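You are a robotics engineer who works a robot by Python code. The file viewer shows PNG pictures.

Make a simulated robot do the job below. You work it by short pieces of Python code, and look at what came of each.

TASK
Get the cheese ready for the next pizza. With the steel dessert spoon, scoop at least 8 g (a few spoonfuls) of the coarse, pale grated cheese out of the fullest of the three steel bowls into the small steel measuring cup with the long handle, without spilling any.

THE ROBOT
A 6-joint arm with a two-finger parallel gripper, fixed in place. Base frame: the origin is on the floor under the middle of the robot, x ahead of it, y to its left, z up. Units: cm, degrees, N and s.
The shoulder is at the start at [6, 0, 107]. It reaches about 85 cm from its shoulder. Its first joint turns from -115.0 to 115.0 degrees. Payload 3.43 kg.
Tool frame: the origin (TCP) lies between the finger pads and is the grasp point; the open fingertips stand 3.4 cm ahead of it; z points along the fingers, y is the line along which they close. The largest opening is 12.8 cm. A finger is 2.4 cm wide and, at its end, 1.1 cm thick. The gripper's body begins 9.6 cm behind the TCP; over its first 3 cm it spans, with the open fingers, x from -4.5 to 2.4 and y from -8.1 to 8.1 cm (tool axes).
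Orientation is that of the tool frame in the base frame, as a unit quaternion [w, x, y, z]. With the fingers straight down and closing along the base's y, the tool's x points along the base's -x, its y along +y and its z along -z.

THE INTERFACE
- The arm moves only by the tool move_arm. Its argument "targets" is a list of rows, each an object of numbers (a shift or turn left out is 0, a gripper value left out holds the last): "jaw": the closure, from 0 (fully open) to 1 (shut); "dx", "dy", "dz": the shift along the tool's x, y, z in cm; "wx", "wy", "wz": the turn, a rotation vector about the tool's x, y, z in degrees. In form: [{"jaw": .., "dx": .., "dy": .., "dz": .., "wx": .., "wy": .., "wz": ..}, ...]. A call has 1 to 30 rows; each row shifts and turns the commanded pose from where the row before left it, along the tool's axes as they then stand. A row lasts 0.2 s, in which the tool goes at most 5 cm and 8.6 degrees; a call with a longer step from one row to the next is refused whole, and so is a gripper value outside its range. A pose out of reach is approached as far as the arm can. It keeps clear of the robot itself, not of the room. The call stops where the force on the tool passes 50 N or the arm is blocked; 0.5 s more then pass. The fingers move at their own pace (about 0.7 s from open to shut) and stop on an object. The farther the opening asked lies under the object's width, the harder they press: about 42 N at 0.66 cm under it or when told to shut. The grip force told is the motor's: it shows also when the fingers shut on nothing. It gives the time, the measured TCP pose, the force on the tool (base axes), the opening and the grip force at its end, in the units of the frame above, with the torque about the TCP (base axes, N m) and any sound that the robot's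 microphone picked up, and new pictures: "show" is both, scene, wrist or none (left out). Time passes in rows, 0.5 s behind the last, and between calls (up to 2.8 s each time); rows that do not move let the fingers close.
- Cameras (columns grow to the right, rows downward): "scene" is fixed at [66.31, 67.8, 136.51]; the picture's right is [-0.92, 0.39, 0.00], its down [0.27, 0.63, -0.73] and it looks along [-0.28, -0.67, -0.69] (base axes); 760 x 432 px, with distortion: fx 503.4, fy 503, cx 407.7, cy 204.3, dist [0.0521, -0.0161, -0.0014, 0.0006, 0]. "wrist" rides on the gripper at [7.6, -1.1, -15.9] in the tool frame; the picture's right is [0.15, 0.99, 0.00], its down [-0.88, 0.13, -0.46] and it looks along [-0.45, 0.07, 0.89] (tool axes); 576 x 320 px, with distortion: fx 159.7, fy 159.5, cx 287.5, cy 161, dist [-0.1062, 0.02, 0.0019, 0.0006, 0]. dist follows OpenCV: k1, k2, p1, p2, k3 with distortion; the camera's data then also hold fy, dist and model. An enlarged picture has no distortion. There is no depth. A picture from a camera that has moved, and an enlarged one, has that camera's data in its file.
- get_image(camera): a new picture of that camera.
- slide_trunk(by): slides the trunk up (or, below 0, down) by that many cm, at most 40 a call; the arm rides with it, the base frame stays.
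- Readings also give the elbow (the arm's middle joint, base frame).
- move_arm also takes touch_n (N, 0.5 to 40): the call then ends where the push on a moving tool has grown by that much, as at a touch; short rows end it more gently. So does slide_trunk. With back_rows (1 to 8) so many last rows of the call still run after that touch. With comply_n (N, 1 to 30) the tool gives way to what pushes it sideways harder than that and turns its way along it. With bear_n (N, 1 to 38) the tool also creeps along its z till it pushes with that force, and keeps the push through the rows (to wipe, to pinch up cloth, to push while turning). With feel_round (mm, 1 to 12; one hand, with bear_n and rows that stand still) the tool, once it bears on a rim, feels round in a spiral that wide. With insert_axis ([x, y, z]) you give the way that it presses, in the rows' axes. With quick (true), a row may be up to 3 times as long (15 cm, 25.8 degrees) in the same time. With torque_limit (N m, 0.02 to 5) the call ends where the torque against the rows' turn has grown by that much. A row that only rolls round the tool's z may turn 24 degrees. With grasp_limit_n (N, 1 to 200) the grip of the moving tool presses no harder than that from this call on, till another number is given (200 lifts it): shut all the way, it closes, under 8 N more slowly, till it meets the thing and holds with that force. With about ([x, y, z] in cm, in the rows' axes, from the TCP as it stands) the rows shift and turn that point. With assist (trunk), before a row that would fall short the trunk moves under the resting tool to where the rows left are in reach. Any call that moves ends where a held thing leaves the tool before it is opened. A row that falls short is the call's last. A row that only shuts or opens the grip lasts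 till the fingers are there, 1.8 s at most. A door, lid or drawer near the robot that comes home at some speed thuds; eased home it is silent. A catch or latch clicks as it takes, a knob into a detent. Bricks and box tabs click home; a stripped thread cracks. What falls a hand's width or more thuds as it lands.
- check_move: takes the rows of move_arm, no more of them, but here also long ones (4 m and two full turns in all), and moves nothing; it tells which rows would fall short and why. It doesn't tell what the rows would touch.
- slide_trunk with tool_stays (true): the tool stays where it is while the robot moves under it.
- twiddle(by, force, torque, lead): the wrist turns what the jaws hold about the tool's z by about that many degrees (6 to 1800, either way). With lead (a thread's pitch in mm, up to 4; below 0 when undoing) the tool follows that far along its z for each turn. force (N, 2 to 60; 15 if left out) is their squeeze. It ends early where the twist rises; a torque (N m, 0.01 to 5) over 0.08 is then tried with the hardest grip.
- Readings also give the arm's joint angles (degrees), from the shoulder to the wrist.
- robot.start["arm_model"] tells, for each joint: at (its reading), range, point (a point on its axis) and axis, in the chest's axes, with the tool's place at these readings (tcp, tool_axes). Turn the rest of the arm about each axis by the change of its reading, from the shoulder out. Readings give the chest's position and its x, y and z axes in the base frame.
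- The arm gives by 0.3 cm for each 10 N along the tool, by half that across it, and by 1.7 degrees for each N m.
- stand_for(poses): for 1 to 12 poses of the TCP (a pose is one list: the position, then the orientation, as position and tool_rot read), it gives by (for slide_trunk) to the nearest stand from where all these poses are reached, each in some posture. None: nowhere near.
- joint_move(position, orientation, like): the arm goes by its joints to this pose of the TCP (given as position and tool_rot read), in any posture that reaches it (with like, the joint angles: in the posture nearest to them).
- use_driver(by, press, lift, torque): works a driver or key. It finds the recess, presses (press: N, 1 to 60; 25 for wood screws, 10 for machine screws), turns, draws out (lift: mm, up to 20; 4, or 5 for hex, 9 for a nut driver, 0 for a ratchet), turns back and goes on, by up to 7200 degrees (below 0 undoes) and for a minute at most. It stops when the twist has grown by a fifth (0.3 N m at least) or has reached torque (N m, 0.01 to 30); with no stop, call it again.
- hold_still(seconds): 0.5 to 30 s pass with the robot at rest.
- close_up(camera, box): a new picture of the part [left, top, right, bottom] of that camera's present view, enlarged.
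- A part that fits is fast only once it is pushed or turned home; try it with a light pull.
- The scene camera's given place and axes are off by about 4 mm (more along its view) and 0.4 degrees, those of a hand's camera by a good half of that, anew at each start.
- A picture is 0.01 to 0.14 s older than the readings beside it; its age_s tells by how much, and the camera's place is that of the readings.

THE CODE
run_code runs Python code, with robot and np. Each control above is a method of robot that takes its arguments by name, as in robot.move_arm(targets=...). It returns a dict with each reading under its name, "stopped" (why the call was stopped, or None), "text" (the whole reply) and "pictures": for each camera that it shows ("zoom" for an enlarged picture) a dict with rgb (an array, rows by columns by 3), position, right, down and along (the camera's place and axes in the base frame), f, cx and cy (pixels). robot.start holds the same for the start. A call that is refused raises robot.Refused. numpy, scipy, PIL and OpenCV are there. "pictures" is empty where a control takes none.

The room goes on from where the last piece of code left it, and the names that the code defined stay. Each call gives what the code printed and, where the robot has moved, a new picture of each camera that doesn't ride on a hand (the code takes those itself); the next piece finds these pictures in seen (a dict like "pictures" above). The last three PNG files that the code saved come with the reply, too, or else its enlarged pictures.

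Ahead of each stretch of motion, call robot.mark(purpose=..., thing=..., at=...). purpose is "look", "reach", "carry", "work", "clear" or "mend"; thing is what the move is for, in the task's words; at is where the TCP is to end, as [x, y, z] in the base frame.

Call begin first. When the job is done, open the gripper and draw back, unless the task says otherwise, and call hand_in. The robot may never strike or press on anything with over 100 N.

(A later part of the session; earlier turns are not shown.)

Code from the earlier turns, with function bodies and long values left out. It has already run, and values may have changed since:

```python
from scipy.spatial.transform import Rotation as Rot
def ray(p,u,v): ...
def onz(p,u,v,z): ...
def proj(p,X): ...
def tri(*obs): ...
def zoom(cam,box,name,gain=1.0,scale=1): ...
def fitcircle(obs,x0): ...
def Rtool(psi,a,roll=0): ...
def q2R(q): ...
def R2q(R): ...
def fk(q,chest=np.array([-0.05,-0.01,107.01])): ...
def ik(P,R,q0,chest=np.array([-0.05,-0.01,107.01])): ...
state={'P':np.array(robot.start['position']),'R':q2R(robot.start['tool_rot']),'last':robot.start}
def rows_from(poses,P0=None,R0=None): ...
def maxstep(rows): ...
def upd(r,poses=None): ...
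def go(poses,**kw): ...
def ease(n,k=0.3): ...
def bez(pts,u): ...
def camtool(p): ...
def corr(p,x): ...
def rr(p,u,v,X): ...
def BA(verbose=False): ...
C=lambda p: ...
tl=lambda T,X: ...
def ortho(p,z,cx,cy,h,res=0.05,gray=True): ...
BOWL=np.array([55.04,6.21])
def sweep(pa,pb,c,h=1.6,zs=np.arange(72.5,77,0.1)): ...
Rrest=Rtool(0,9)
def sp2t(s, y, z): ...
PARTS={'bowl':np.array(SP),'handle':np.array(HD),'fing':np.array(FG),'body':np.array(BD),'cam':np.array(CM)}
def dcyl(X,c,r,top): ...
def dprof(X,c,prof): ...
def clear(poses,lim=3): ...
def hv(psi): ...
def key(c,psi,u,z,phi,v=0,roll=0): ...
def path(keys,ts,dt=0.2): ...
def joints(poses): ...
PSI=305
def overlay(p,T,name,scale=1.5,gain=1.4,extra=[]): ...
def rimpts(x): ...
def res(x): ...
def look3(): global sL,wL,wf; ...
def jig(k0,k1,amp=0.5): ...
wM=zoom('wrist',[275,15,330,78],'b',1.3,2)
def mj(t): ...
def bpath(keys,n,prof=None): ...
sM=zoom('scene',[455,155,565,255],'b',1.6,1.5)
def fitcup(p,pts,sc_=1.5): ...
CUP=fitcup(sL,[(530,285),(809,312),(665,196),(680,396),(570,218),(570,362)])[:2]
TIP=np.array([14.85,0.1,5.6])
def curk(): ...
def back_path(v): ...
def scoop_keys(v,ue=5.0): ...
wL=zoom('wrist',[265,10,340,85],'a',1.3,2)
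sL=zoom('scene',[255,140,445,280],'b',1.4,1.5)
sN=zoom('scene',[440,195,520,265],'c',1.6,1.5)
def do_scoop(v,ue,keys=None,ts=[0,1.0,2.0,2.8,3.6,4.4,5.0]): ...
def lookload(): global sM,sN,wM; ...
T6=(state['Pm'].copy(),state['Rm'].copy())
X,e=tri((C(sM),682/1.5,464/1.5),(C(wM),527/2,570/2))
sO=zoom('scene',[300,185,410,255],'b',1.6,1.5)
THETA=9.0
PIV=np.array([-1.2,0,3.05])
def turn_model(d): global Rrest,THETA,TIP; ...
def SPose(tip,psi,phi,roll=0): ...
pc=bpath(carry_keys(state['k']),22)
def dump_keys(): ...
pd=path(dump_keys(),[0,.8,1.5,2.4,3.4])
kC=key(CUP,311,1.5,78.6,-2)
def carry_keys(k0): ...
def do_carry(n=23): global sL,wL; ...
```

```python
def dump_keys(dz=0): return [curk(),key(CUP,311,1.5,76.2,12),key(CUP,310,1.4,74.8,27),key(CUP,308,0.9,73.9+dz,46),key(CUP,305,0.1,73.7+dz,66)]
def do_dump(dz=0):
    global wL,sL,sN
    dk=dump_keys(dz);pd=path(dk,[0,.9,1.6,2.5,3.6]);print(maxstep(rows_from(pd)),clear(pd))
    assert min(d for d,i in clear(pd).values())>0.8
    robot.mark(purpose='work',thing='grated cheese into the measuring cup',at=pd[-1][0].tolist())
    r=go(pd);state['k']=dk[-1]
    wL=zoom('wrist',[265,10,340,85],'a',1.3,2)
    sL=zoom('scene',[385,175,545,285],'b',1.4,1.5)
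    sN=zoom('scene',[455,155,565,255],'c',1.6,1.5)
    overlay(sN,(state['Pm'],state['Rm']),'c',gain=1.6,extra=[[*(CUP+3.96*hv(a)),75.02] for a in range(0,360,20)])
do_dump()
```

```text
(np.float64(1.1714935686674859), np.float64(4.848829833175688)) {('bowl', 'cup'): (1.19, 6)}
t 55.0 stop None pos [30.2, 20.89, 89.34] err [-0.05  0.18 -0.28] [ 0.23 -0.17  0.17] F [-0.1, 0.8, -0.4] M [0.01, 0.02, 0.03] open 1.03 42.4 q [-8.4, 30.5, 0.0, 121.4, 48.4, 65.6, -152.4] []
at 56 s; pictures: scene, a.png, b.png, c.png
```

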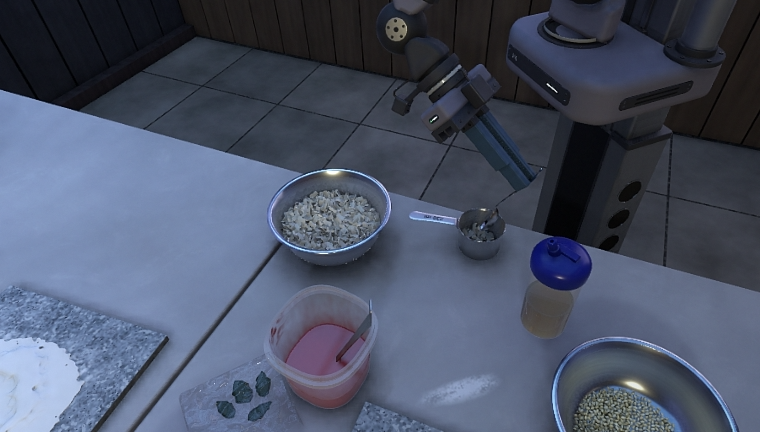

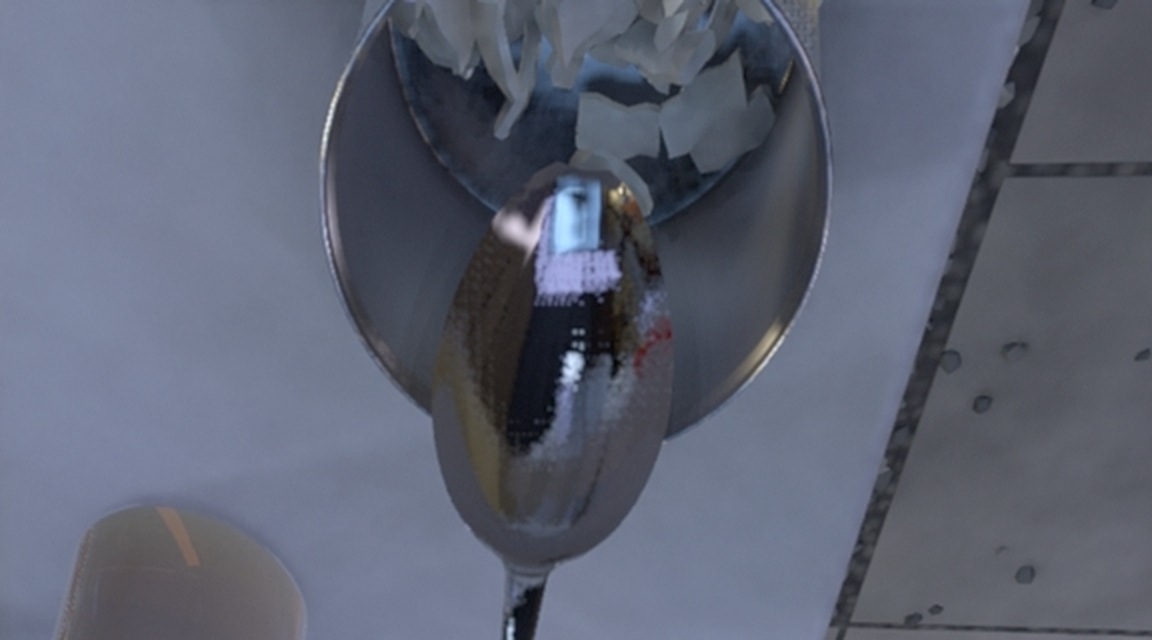

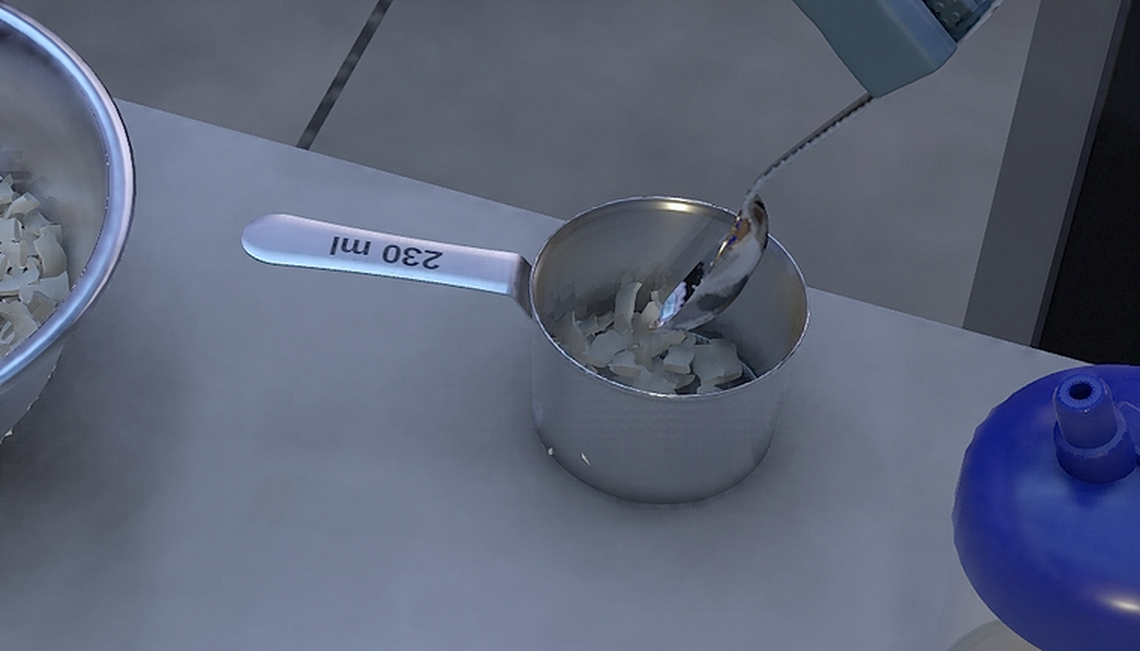

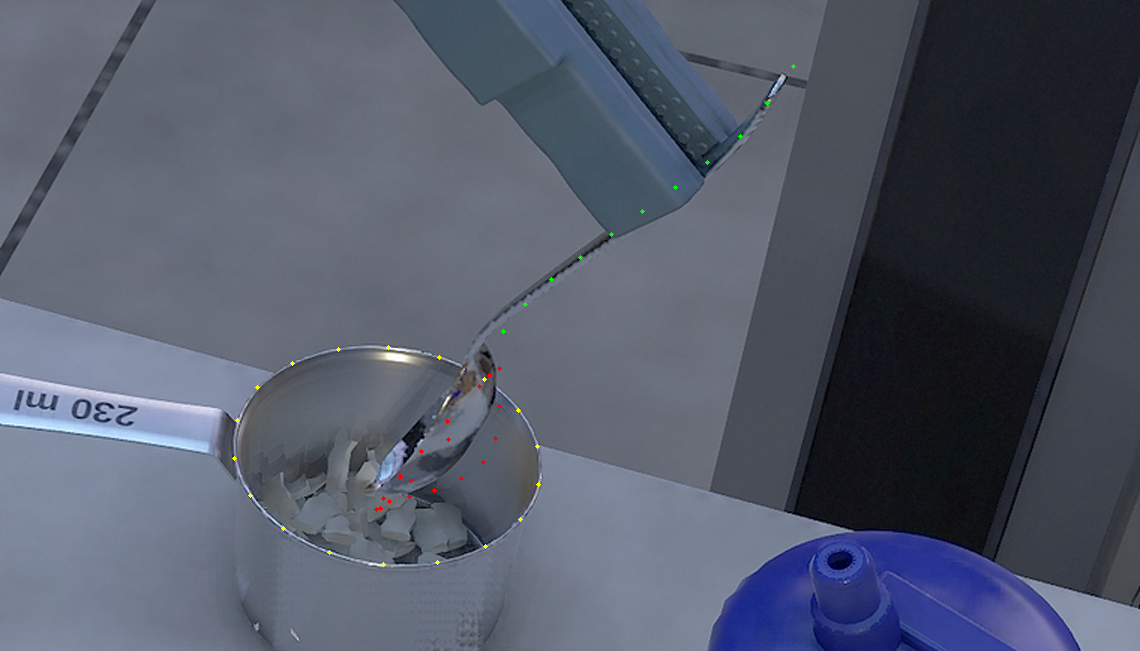

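```python
def meas_tip(s_uv,w_uv):
    T=(state['Pm'],state['Rm']);X,e=tri((C(sL),s_uv[0]/1.5,s_uv[1]/1.5),(C(wL),w_uv[0]/2,w_uv[1]/2));l=tl(T,X)
    ang=lambda p:np.degrees(np.arctan2(p[2]-PIV[2],p[0]-PIV[0]))
    print('tip',X,e,l,'model',TIP,'dang',ang(l)-ang(TIP),'model px',proj(C(wL),T[0]+T[1]@TIP)[0]*2);return ang(l)-ang(TIP)
d=meas_tip((654,328),(583,166))
turn_model(float(np.clip(d,-2,2)));print(TIP,THETA)
def back_path(v):
    k0=curk();kE=key(BOWL,PSI,-3.9,74.8,41,v)
    keys=[k0,[k0[0]+.3,k0[1]-.3,77.2,305,62,0],[37,15.2,79.3,305,55,0],[46.0+v*.3,11.8+v*.4,80.0,305,46,0],[kE[0]-1.3,kE[1]+1.0,77.8,305,42,0],kE]
    return path(keys,[0,.7,1.3,2.0,2.6,3.2]),kE
def scoop_keys(v,ue=4.2,zb=71.9):
    return [curk(),key(BOWL,PSI,-1.0,zb+.3,38,v),key(BOWL,PSI,2.0,zb,32,v),key(BOWL,PSI,ue,zb+.6,26,v),key(BOWL,PSI,ue+.3,75.0,16,v*.95),key(BOWL,PSI,ue+.2,77.6,6,v*.6),key(BOWL,PSI,4.3,79.6,-1,v*.4)]
V=-2.3
pb,kE=back_path(V);print(maxstep(rows_from(pb)),clear(pb))
sk=scoop_keys(V);sk[0]=kE;print(clear(path(sk,[0,1.0,2.0,2.8,3.6,4.4,5.0])))
assert min(d for d,i in clear(pb).values())>0.7
robot.mark(purpose='carry',thing='steel dessert spoon',at=pb[-1][0].tolist())
r=go(pb);state['k']=kE
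wL=zoom('wrist',[265,10,340,85],'a',1.3,2)
sL=zoom('scene',[255,140,445,280],'b',1.4,1.5)
sN=zoom('scene',[440,195,520,265],'c',1.6,1.5)
```

```text
tip [32.31 17.72 73.54] [0.04, 0.04] [14.51  0.08  7.33] model [14.38  0.1   7.67] dang -1.2966707494935683 model px [579.18 181.34]
[14.48  0.1   7.32] 15.203329250506432
(np.float64(2.4021724707783547), np.float64(2.8096977018573095)) {('bowl', 'cup'): (2.42, 0), ('bowl', 'cbowl'): (1.05, 14), ('handle', 'cbowl'): (2.46, 15)}
{('bowl', 'cbowl'): (1.15, 0), ('handle', 'cbowl'): (1.47, 15), ('fing', 'cbowl'): (1.47, 14)}
t 59.1 stop None pos [45.31, 16.4, 87.5] err [-0.04  0.19 -0.19] [ 0.07 -0.15  0.11] F [-0.5, -0.8, -1.0] M [0.03, 0.0, 0.04] open 1.03 41.8 q [-9.1, 39.1, 0.0, 93.1, 26.4, 62.5, -131.3] []
at 59 s; pictures: scene, a.png, b.png, c.png
```

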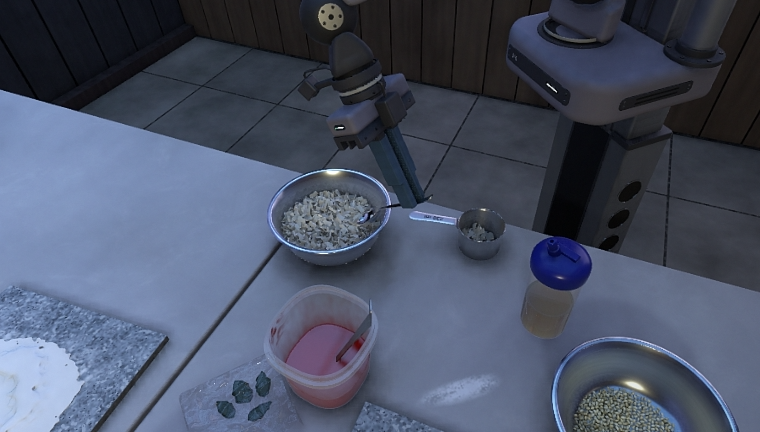

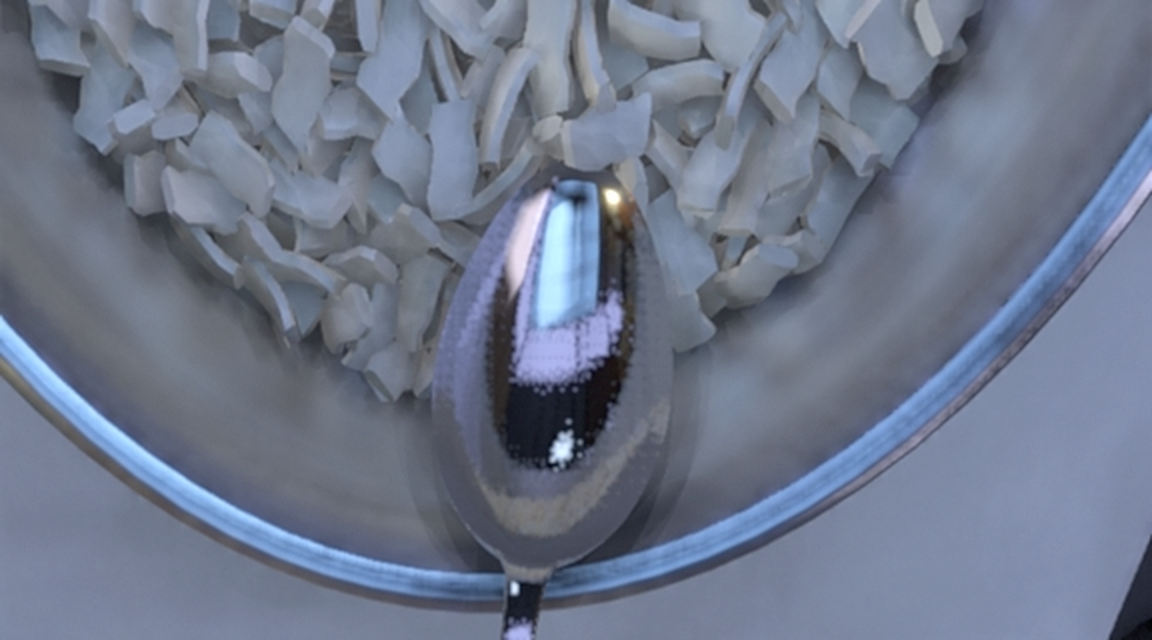

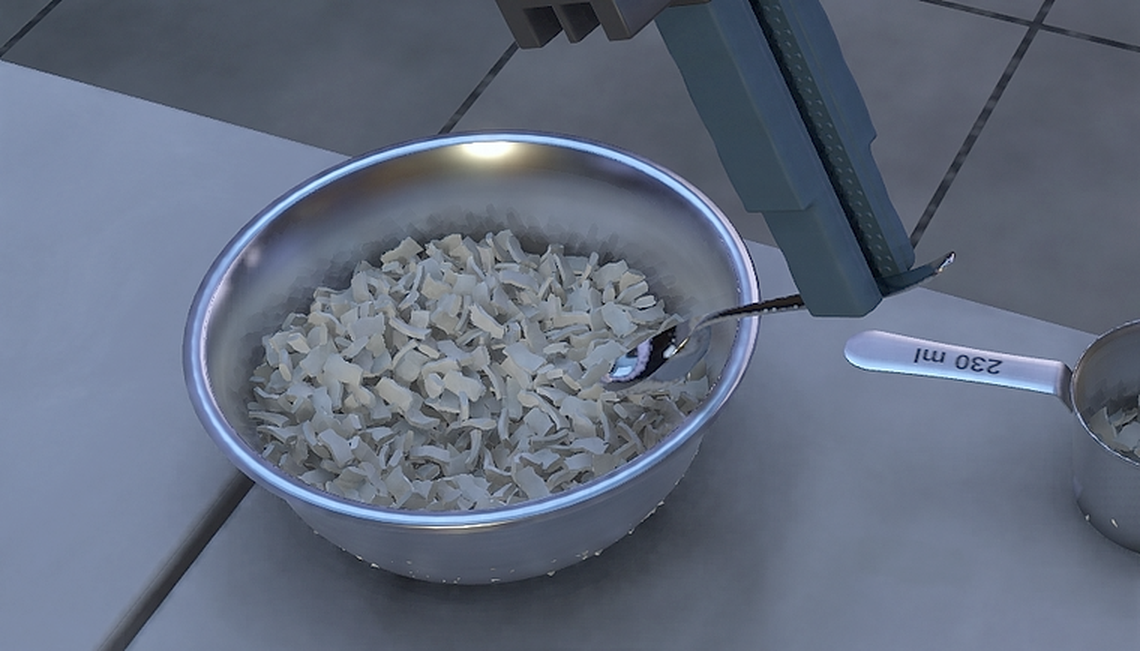

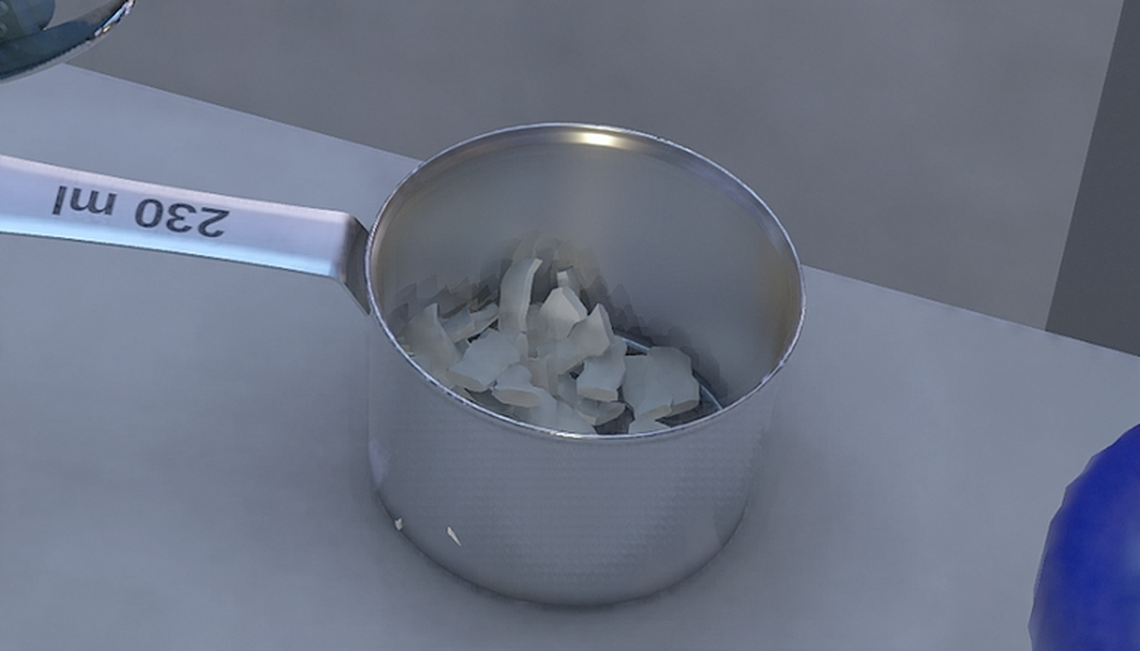

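```python
r=do_scoop(V,4.4);lookload()
T=(state['Pm'],state['Rm']);overlay(wM,T,'b',scale=2,gain=1.3)
```

```text
30 (np.float64(1.03278186240735), np.float64(2.8858530661809367)) {('bowl', 'cbowl'): (1.15, 0), ('handle', 'cbowl'): (1.47, 29), ('fing', 'cbowl'): (1.51, 14)}
t 66.7 stop None pos [47.58, 15.69, 81.78] err [-0.12  0.03 -0.21] [ 0.26 -0.19  0.16] F [0.8, 0.7, -1.1] M [0.04, 0.05, 0.02] open 1.03 41.9 q [-32.4, 40.5, 0.0, 102.3, -33.3, 40.8, -66.2] []
at 67 s; pictures: scene, a.png, c.png, b.png
```

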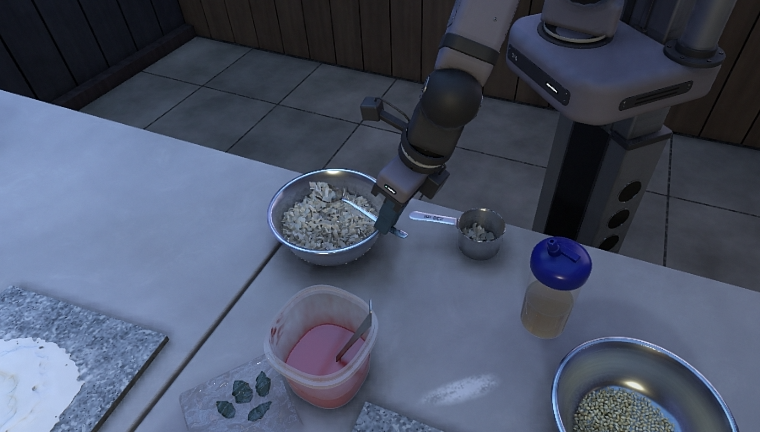

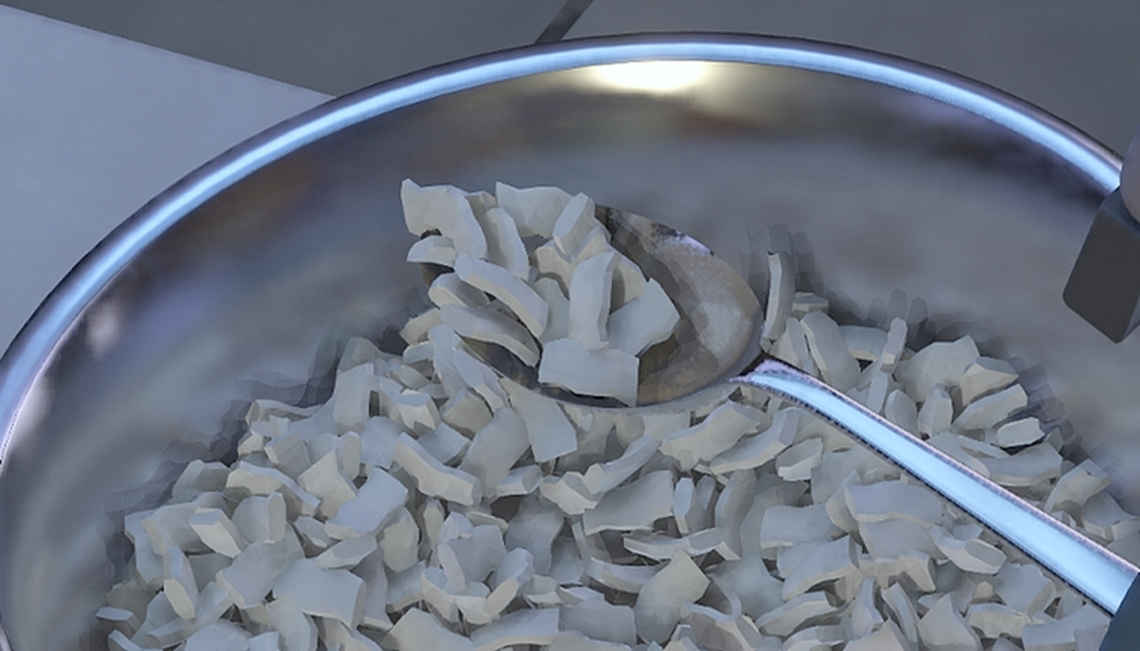

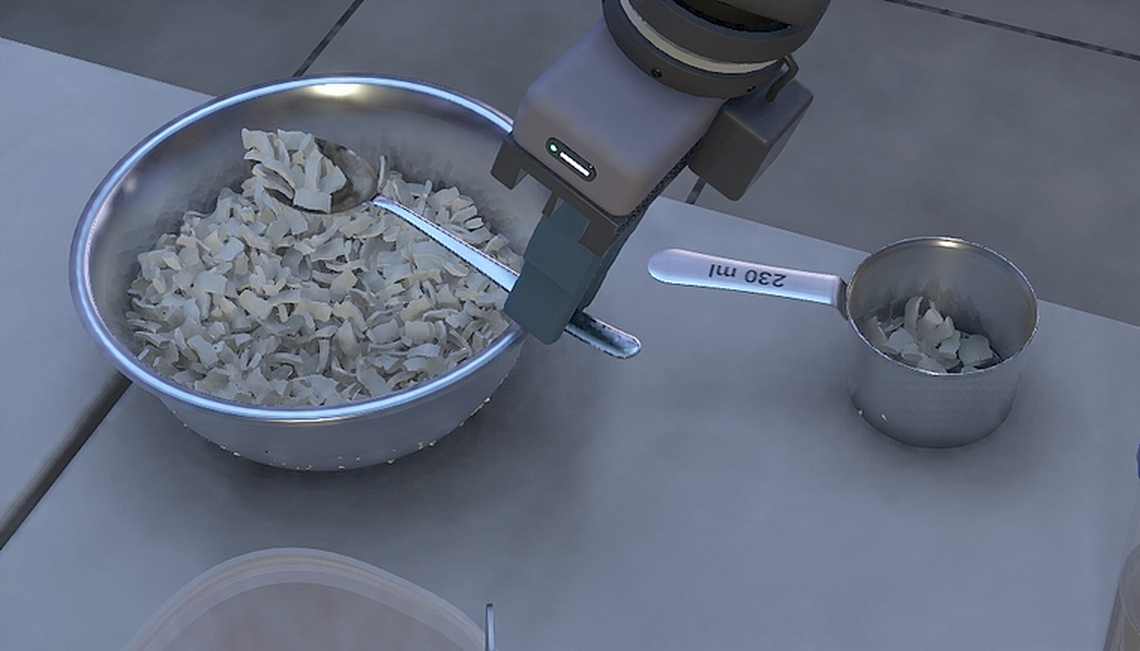

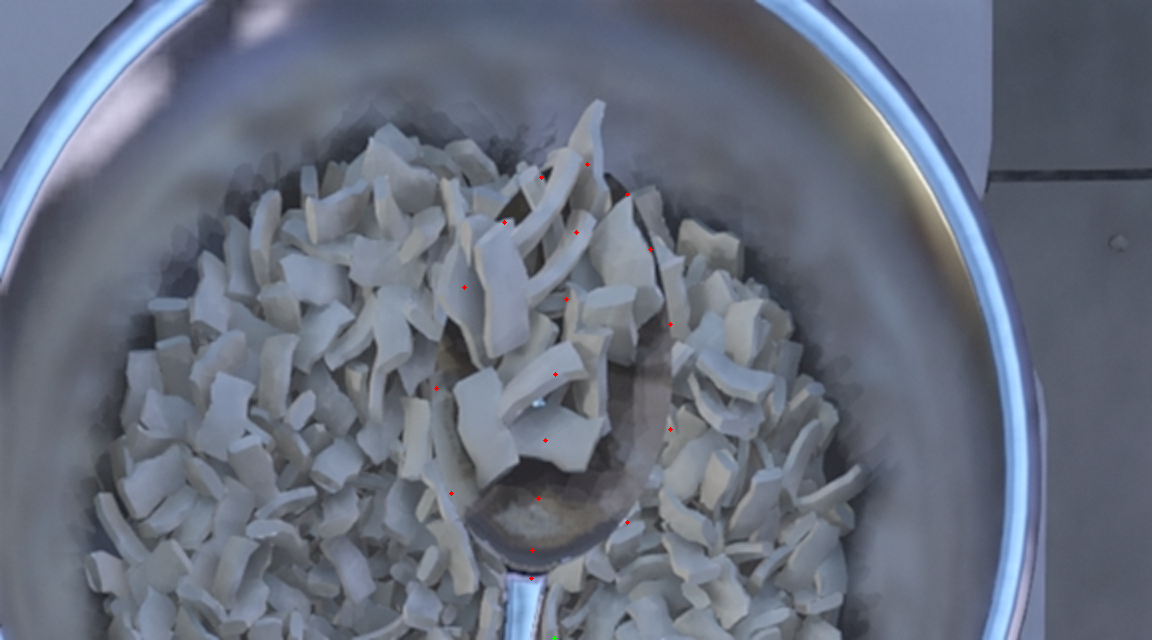

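```python
def carry_keys(k0): return [k0,[k0[0]-3,k0[1]+.8,81.3,PSI+1,k0[4],0],[46,6.5,81.6,PSI+5,-5,0],[35,14,81.6,PSI+8,-4,0],kC]
do_carry(21)
```

```text
(np.float64(3.2585357249789024), np.float64(0.980778723598203)) {('handle', 'cbowl'): (1.47, 0), ('fing', 'cbowl'): (1.56, 0), ('bowl', 'cbowl'): (2.51, 8), ('bowl', 'cup'): (2.57, 20)}
t 71.2 stop None pos [22.69, 29.01, 81.19] err [ 0.01  0.14 -0.12] [-0.06 -0.13  0.08] F [-0.1, -0.7, -0.6] M [0.0, 0.03, 0.01] open 1.03 42.3 q [-71.1, 32.7, 0.0, 118.6, -23.3, 39.9, -40.3] []
at 71 s; pictures: scene, a.png, b.png, c.png
```

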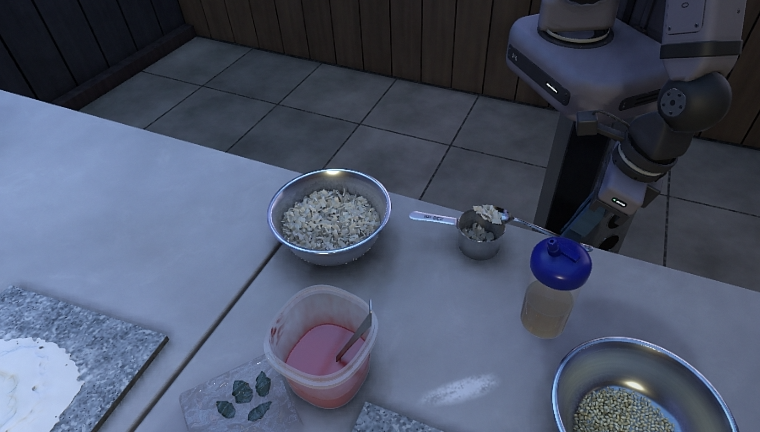

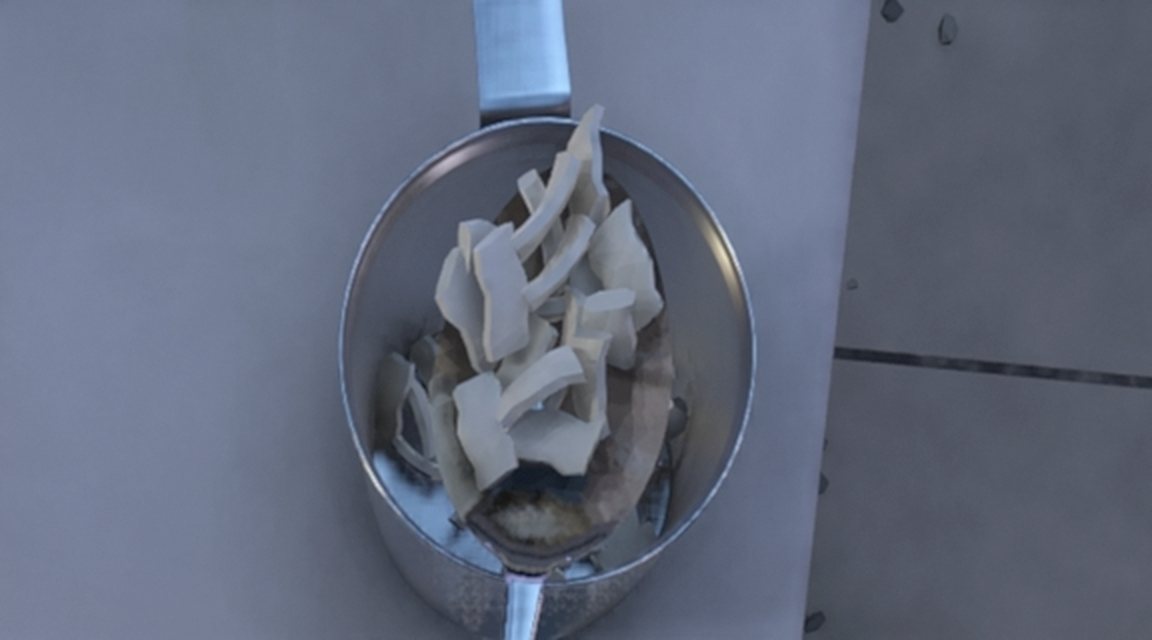

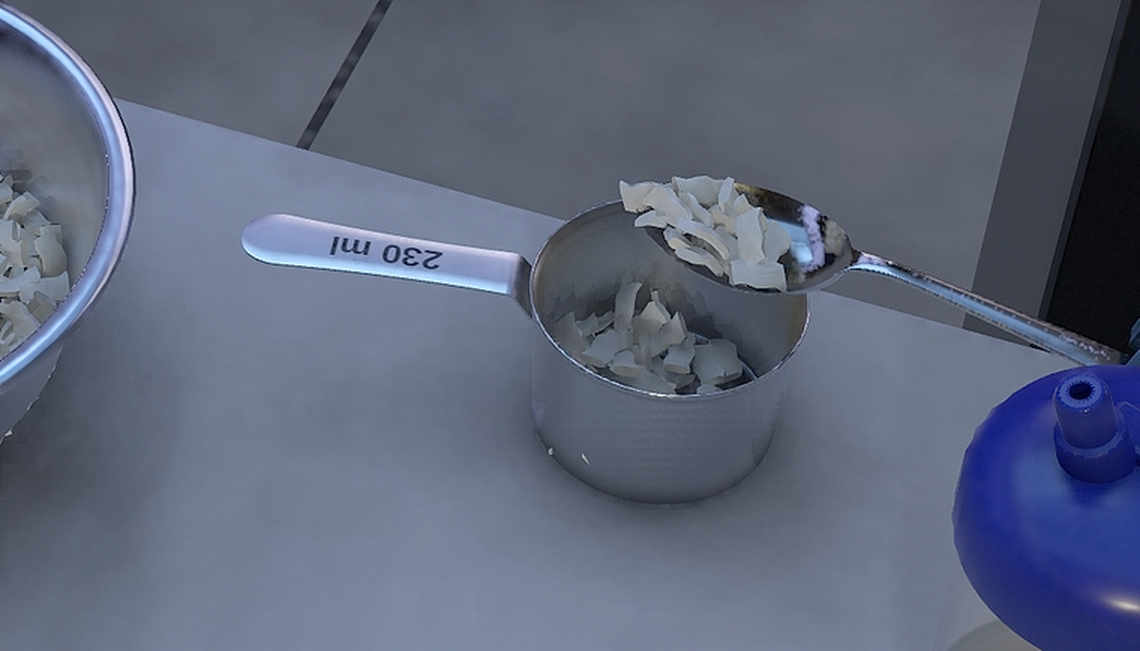

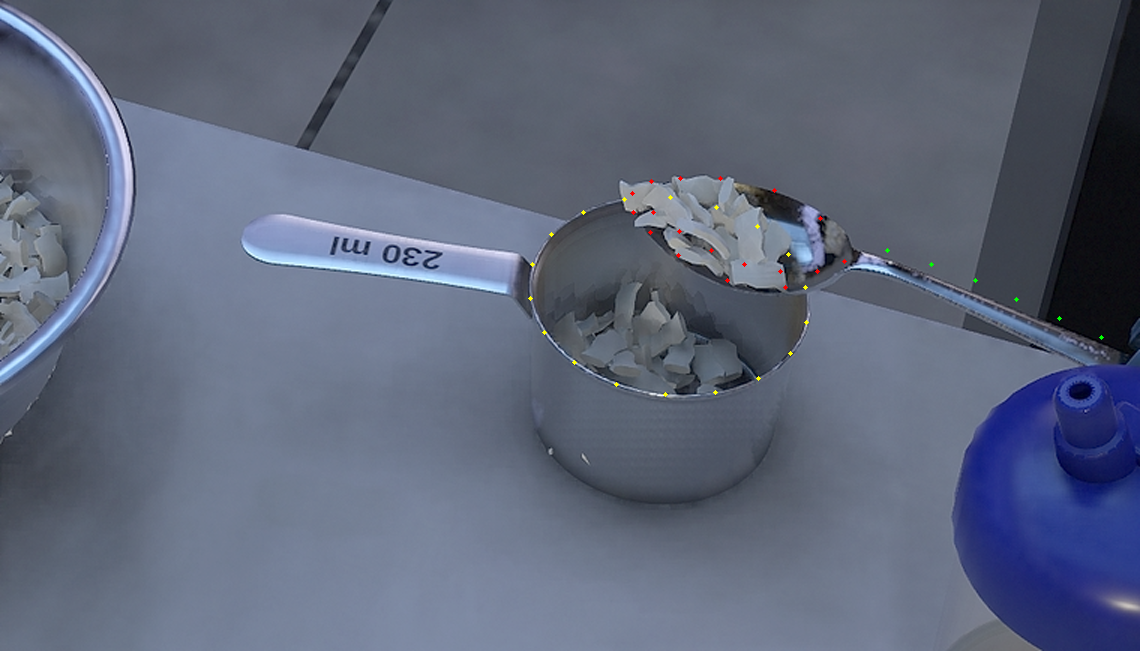

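```python
def dump_keys(dz=0): return [curk(),key(CUP,311,1.3,76.3,12),key(CUP,310,1.0,75.0,27),key(CUP,308,0.3,74.2+dz,46),key(CUP,305,-0.5,74.0+dz,66)]
do_dump()
```

```text
(np.float64(1.1669337075913786), np.float64(4.848829833175692)) {('bowl', 'cup'): (1.15, 6)}
t 75.1 stop None pos [29.85, 21.35, 89.69] err [-0.07  0.17 -0.16] [0.34 0.07 0.07] F [0.2, -0.2, -0.7] M [0.02, 0.01, 0.01] open 1.03 41.9 q [-8.7, 30.6, 0.0, 121.7, 49.5, 66.3, -153.1] []
at 76 s; pictures: scene, a.png, b.png, c.png
```

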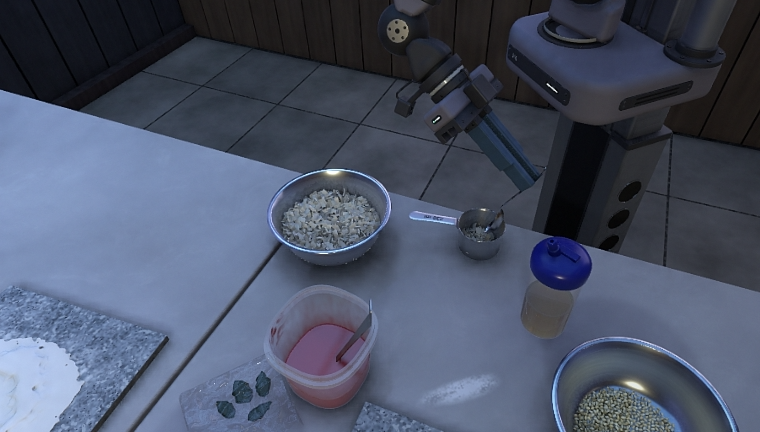

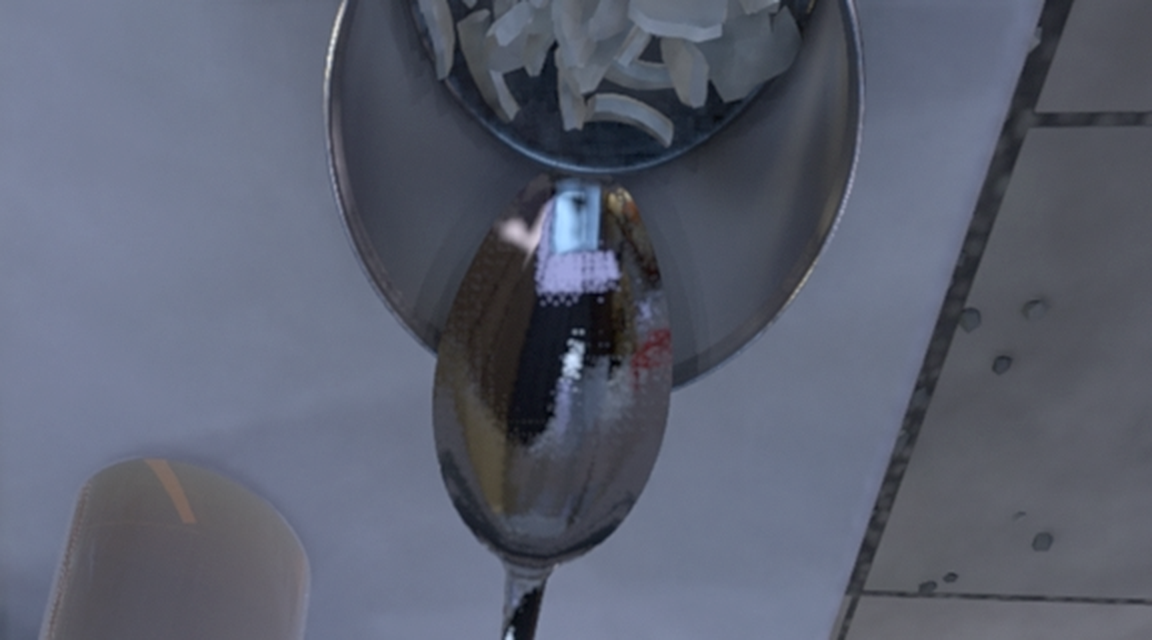

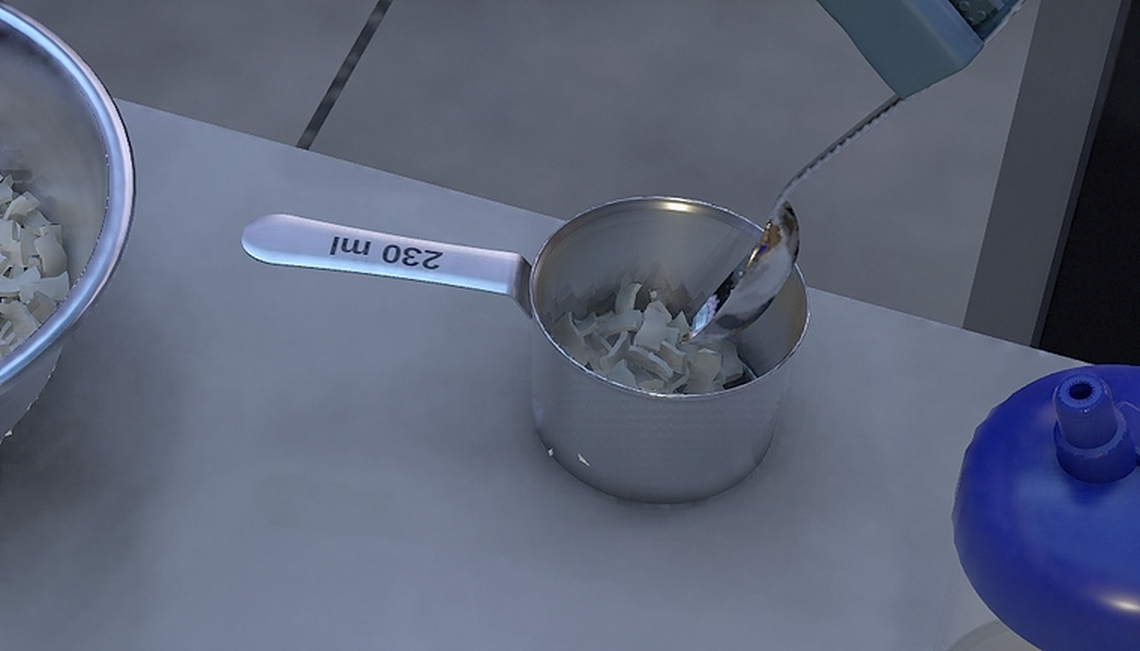

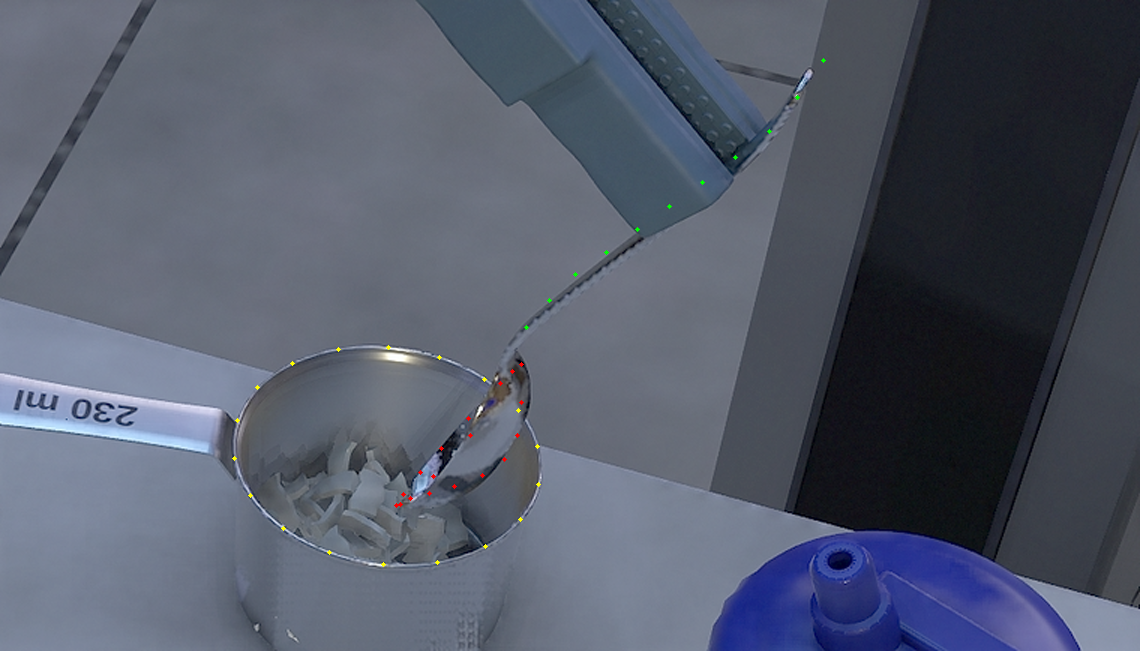

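```python
def do_back(v):
    global wL,sL,sN
    pb,kE=back_path(v);print(maxstep(rows_from(pb)),clear(pb))
    assert min(d for d,i in clear(pb).values())>0.7
    robot.mark(purpose='carry',thing='steel dessert spoon',at=pb[-1][0].tolist())
    r=go(pb);state['k']=kE
    wL=zoom('wrist',[265,10,340,85],'a',1.3,2)
    sL=zoom('scene',[255,140,445,280],'b',1.4,1.5)
    sN=zoom('scene',[440,195,520,265],'c',1.6,1.5)
V=0.2
do_back(V)
```

```text
(np.float64(2.481739947793411), np.float64(2.8096977018573095)) {('bowl', 'cup'): (1.87, 0), ('bowl', 'cbowl'): (1.36, 14), ('handle', 'cbowl'): (2.63, 15)}
t 79.1 stop None pos [47.41, 17.87, 87.45] err [ 0.01  0.22 -0.24] [ 0.05 -0.16  0.01] F [-0.2, 0.2, -0.4] M [0.03, 0.0, 0.01] open 1.03 42.3 q [-10.5, 42.7, 0.0, 86.3, 26.1, 64.8, -128.7] []
at 79 s; pictures: scene, a.png, b.png, c.png
```

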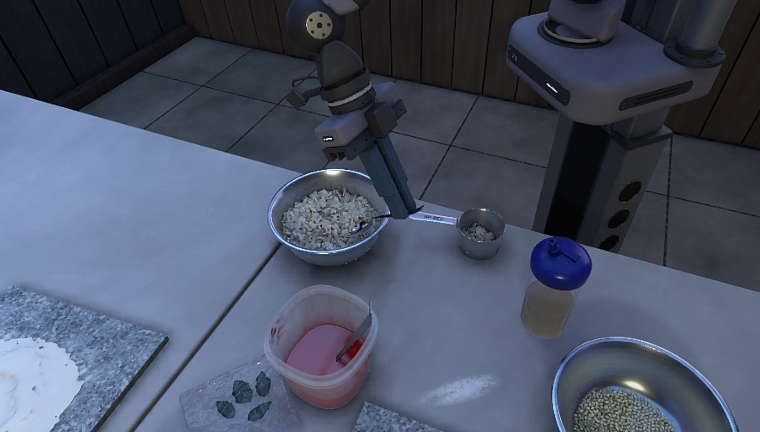

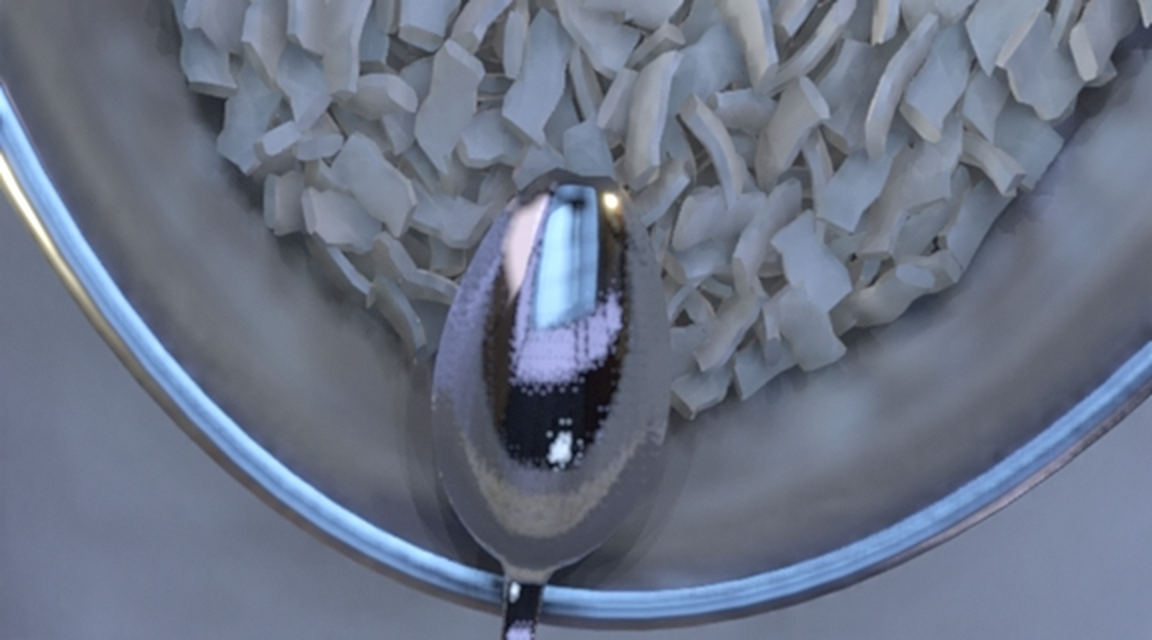

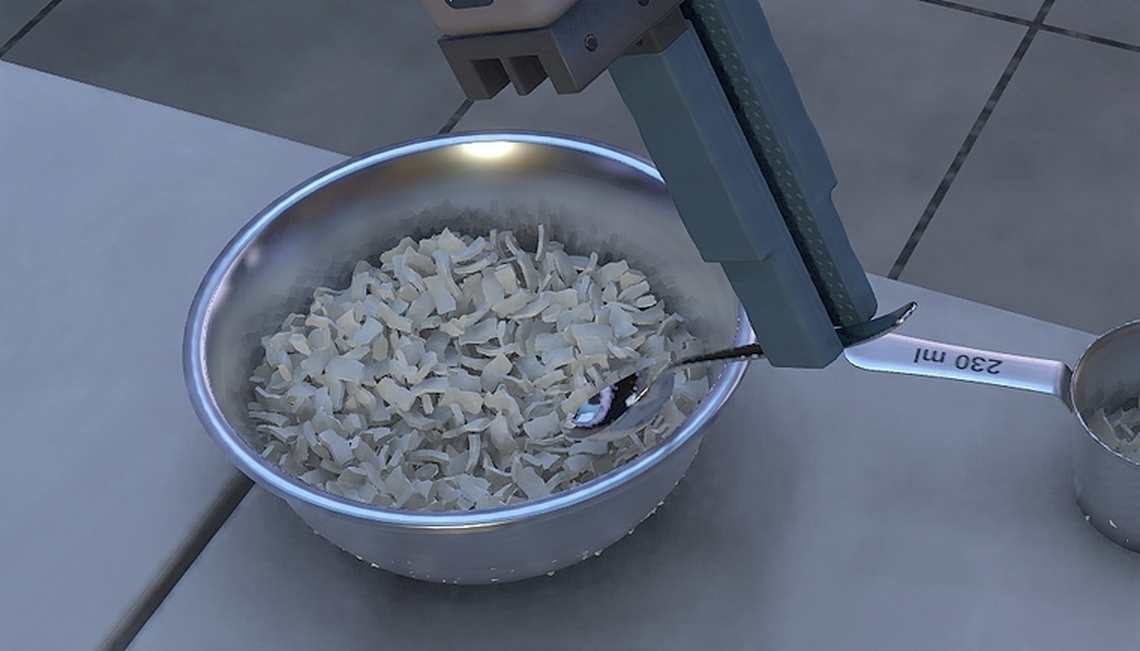

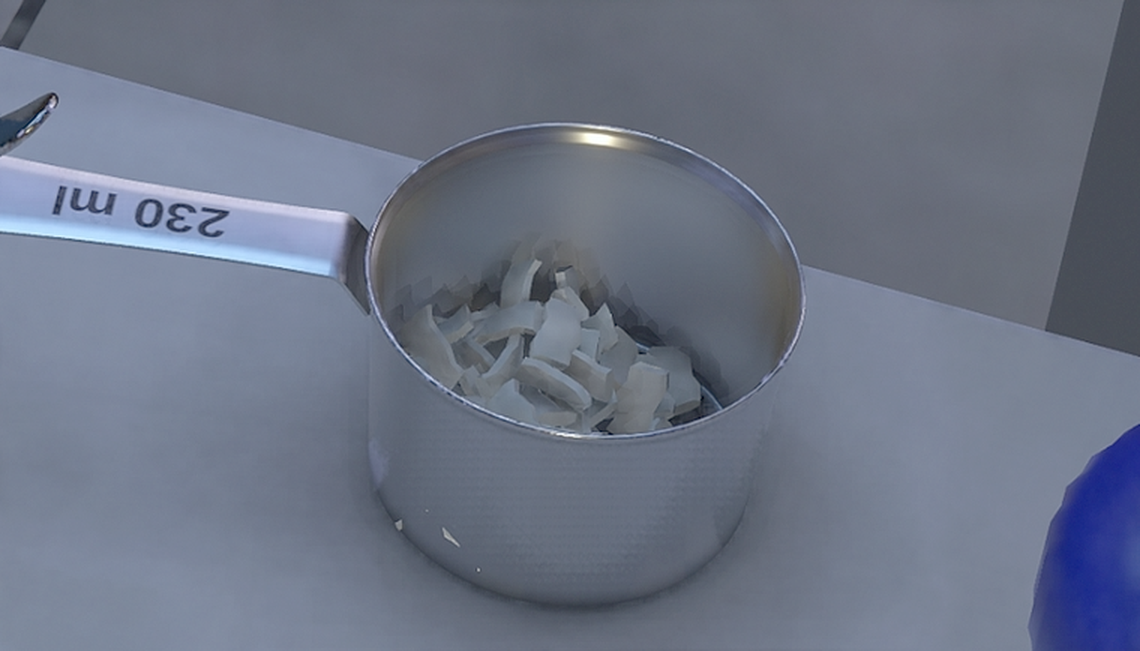

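```python
r=do_scoop(V,5.0,keys=scoop_keys(V,5.0,71.75));lookload()
T=(state['Pm'],state['Rm']);overlay(wM,T,'b',scale=2,gain=1.3)
```

```text
30 (np.float64(1.070169990662603), np.float64(2.8858530661809367)) {('bowl', 'cbowl'): (1.43, 0), ('handle', 'cbowl'): (1.47, 29), ('fing', 'cbowl'): (1.52, 27)}
t 86.8 stop None pos [48.31, 16.23, 81.74] err [-0.01  0.14 -0.25] [-0.09 -0.38  0.09] F [-0.2, 0.2, -0.7] M [0.04, 0.01, 0.0] open 1.03 41.8 q [-32.4, 41.9, 0.0, 99.6, -32.1, 42.3, -67.7] []
at 87 s; pictures: scene, a.png, c.png, b.png
```

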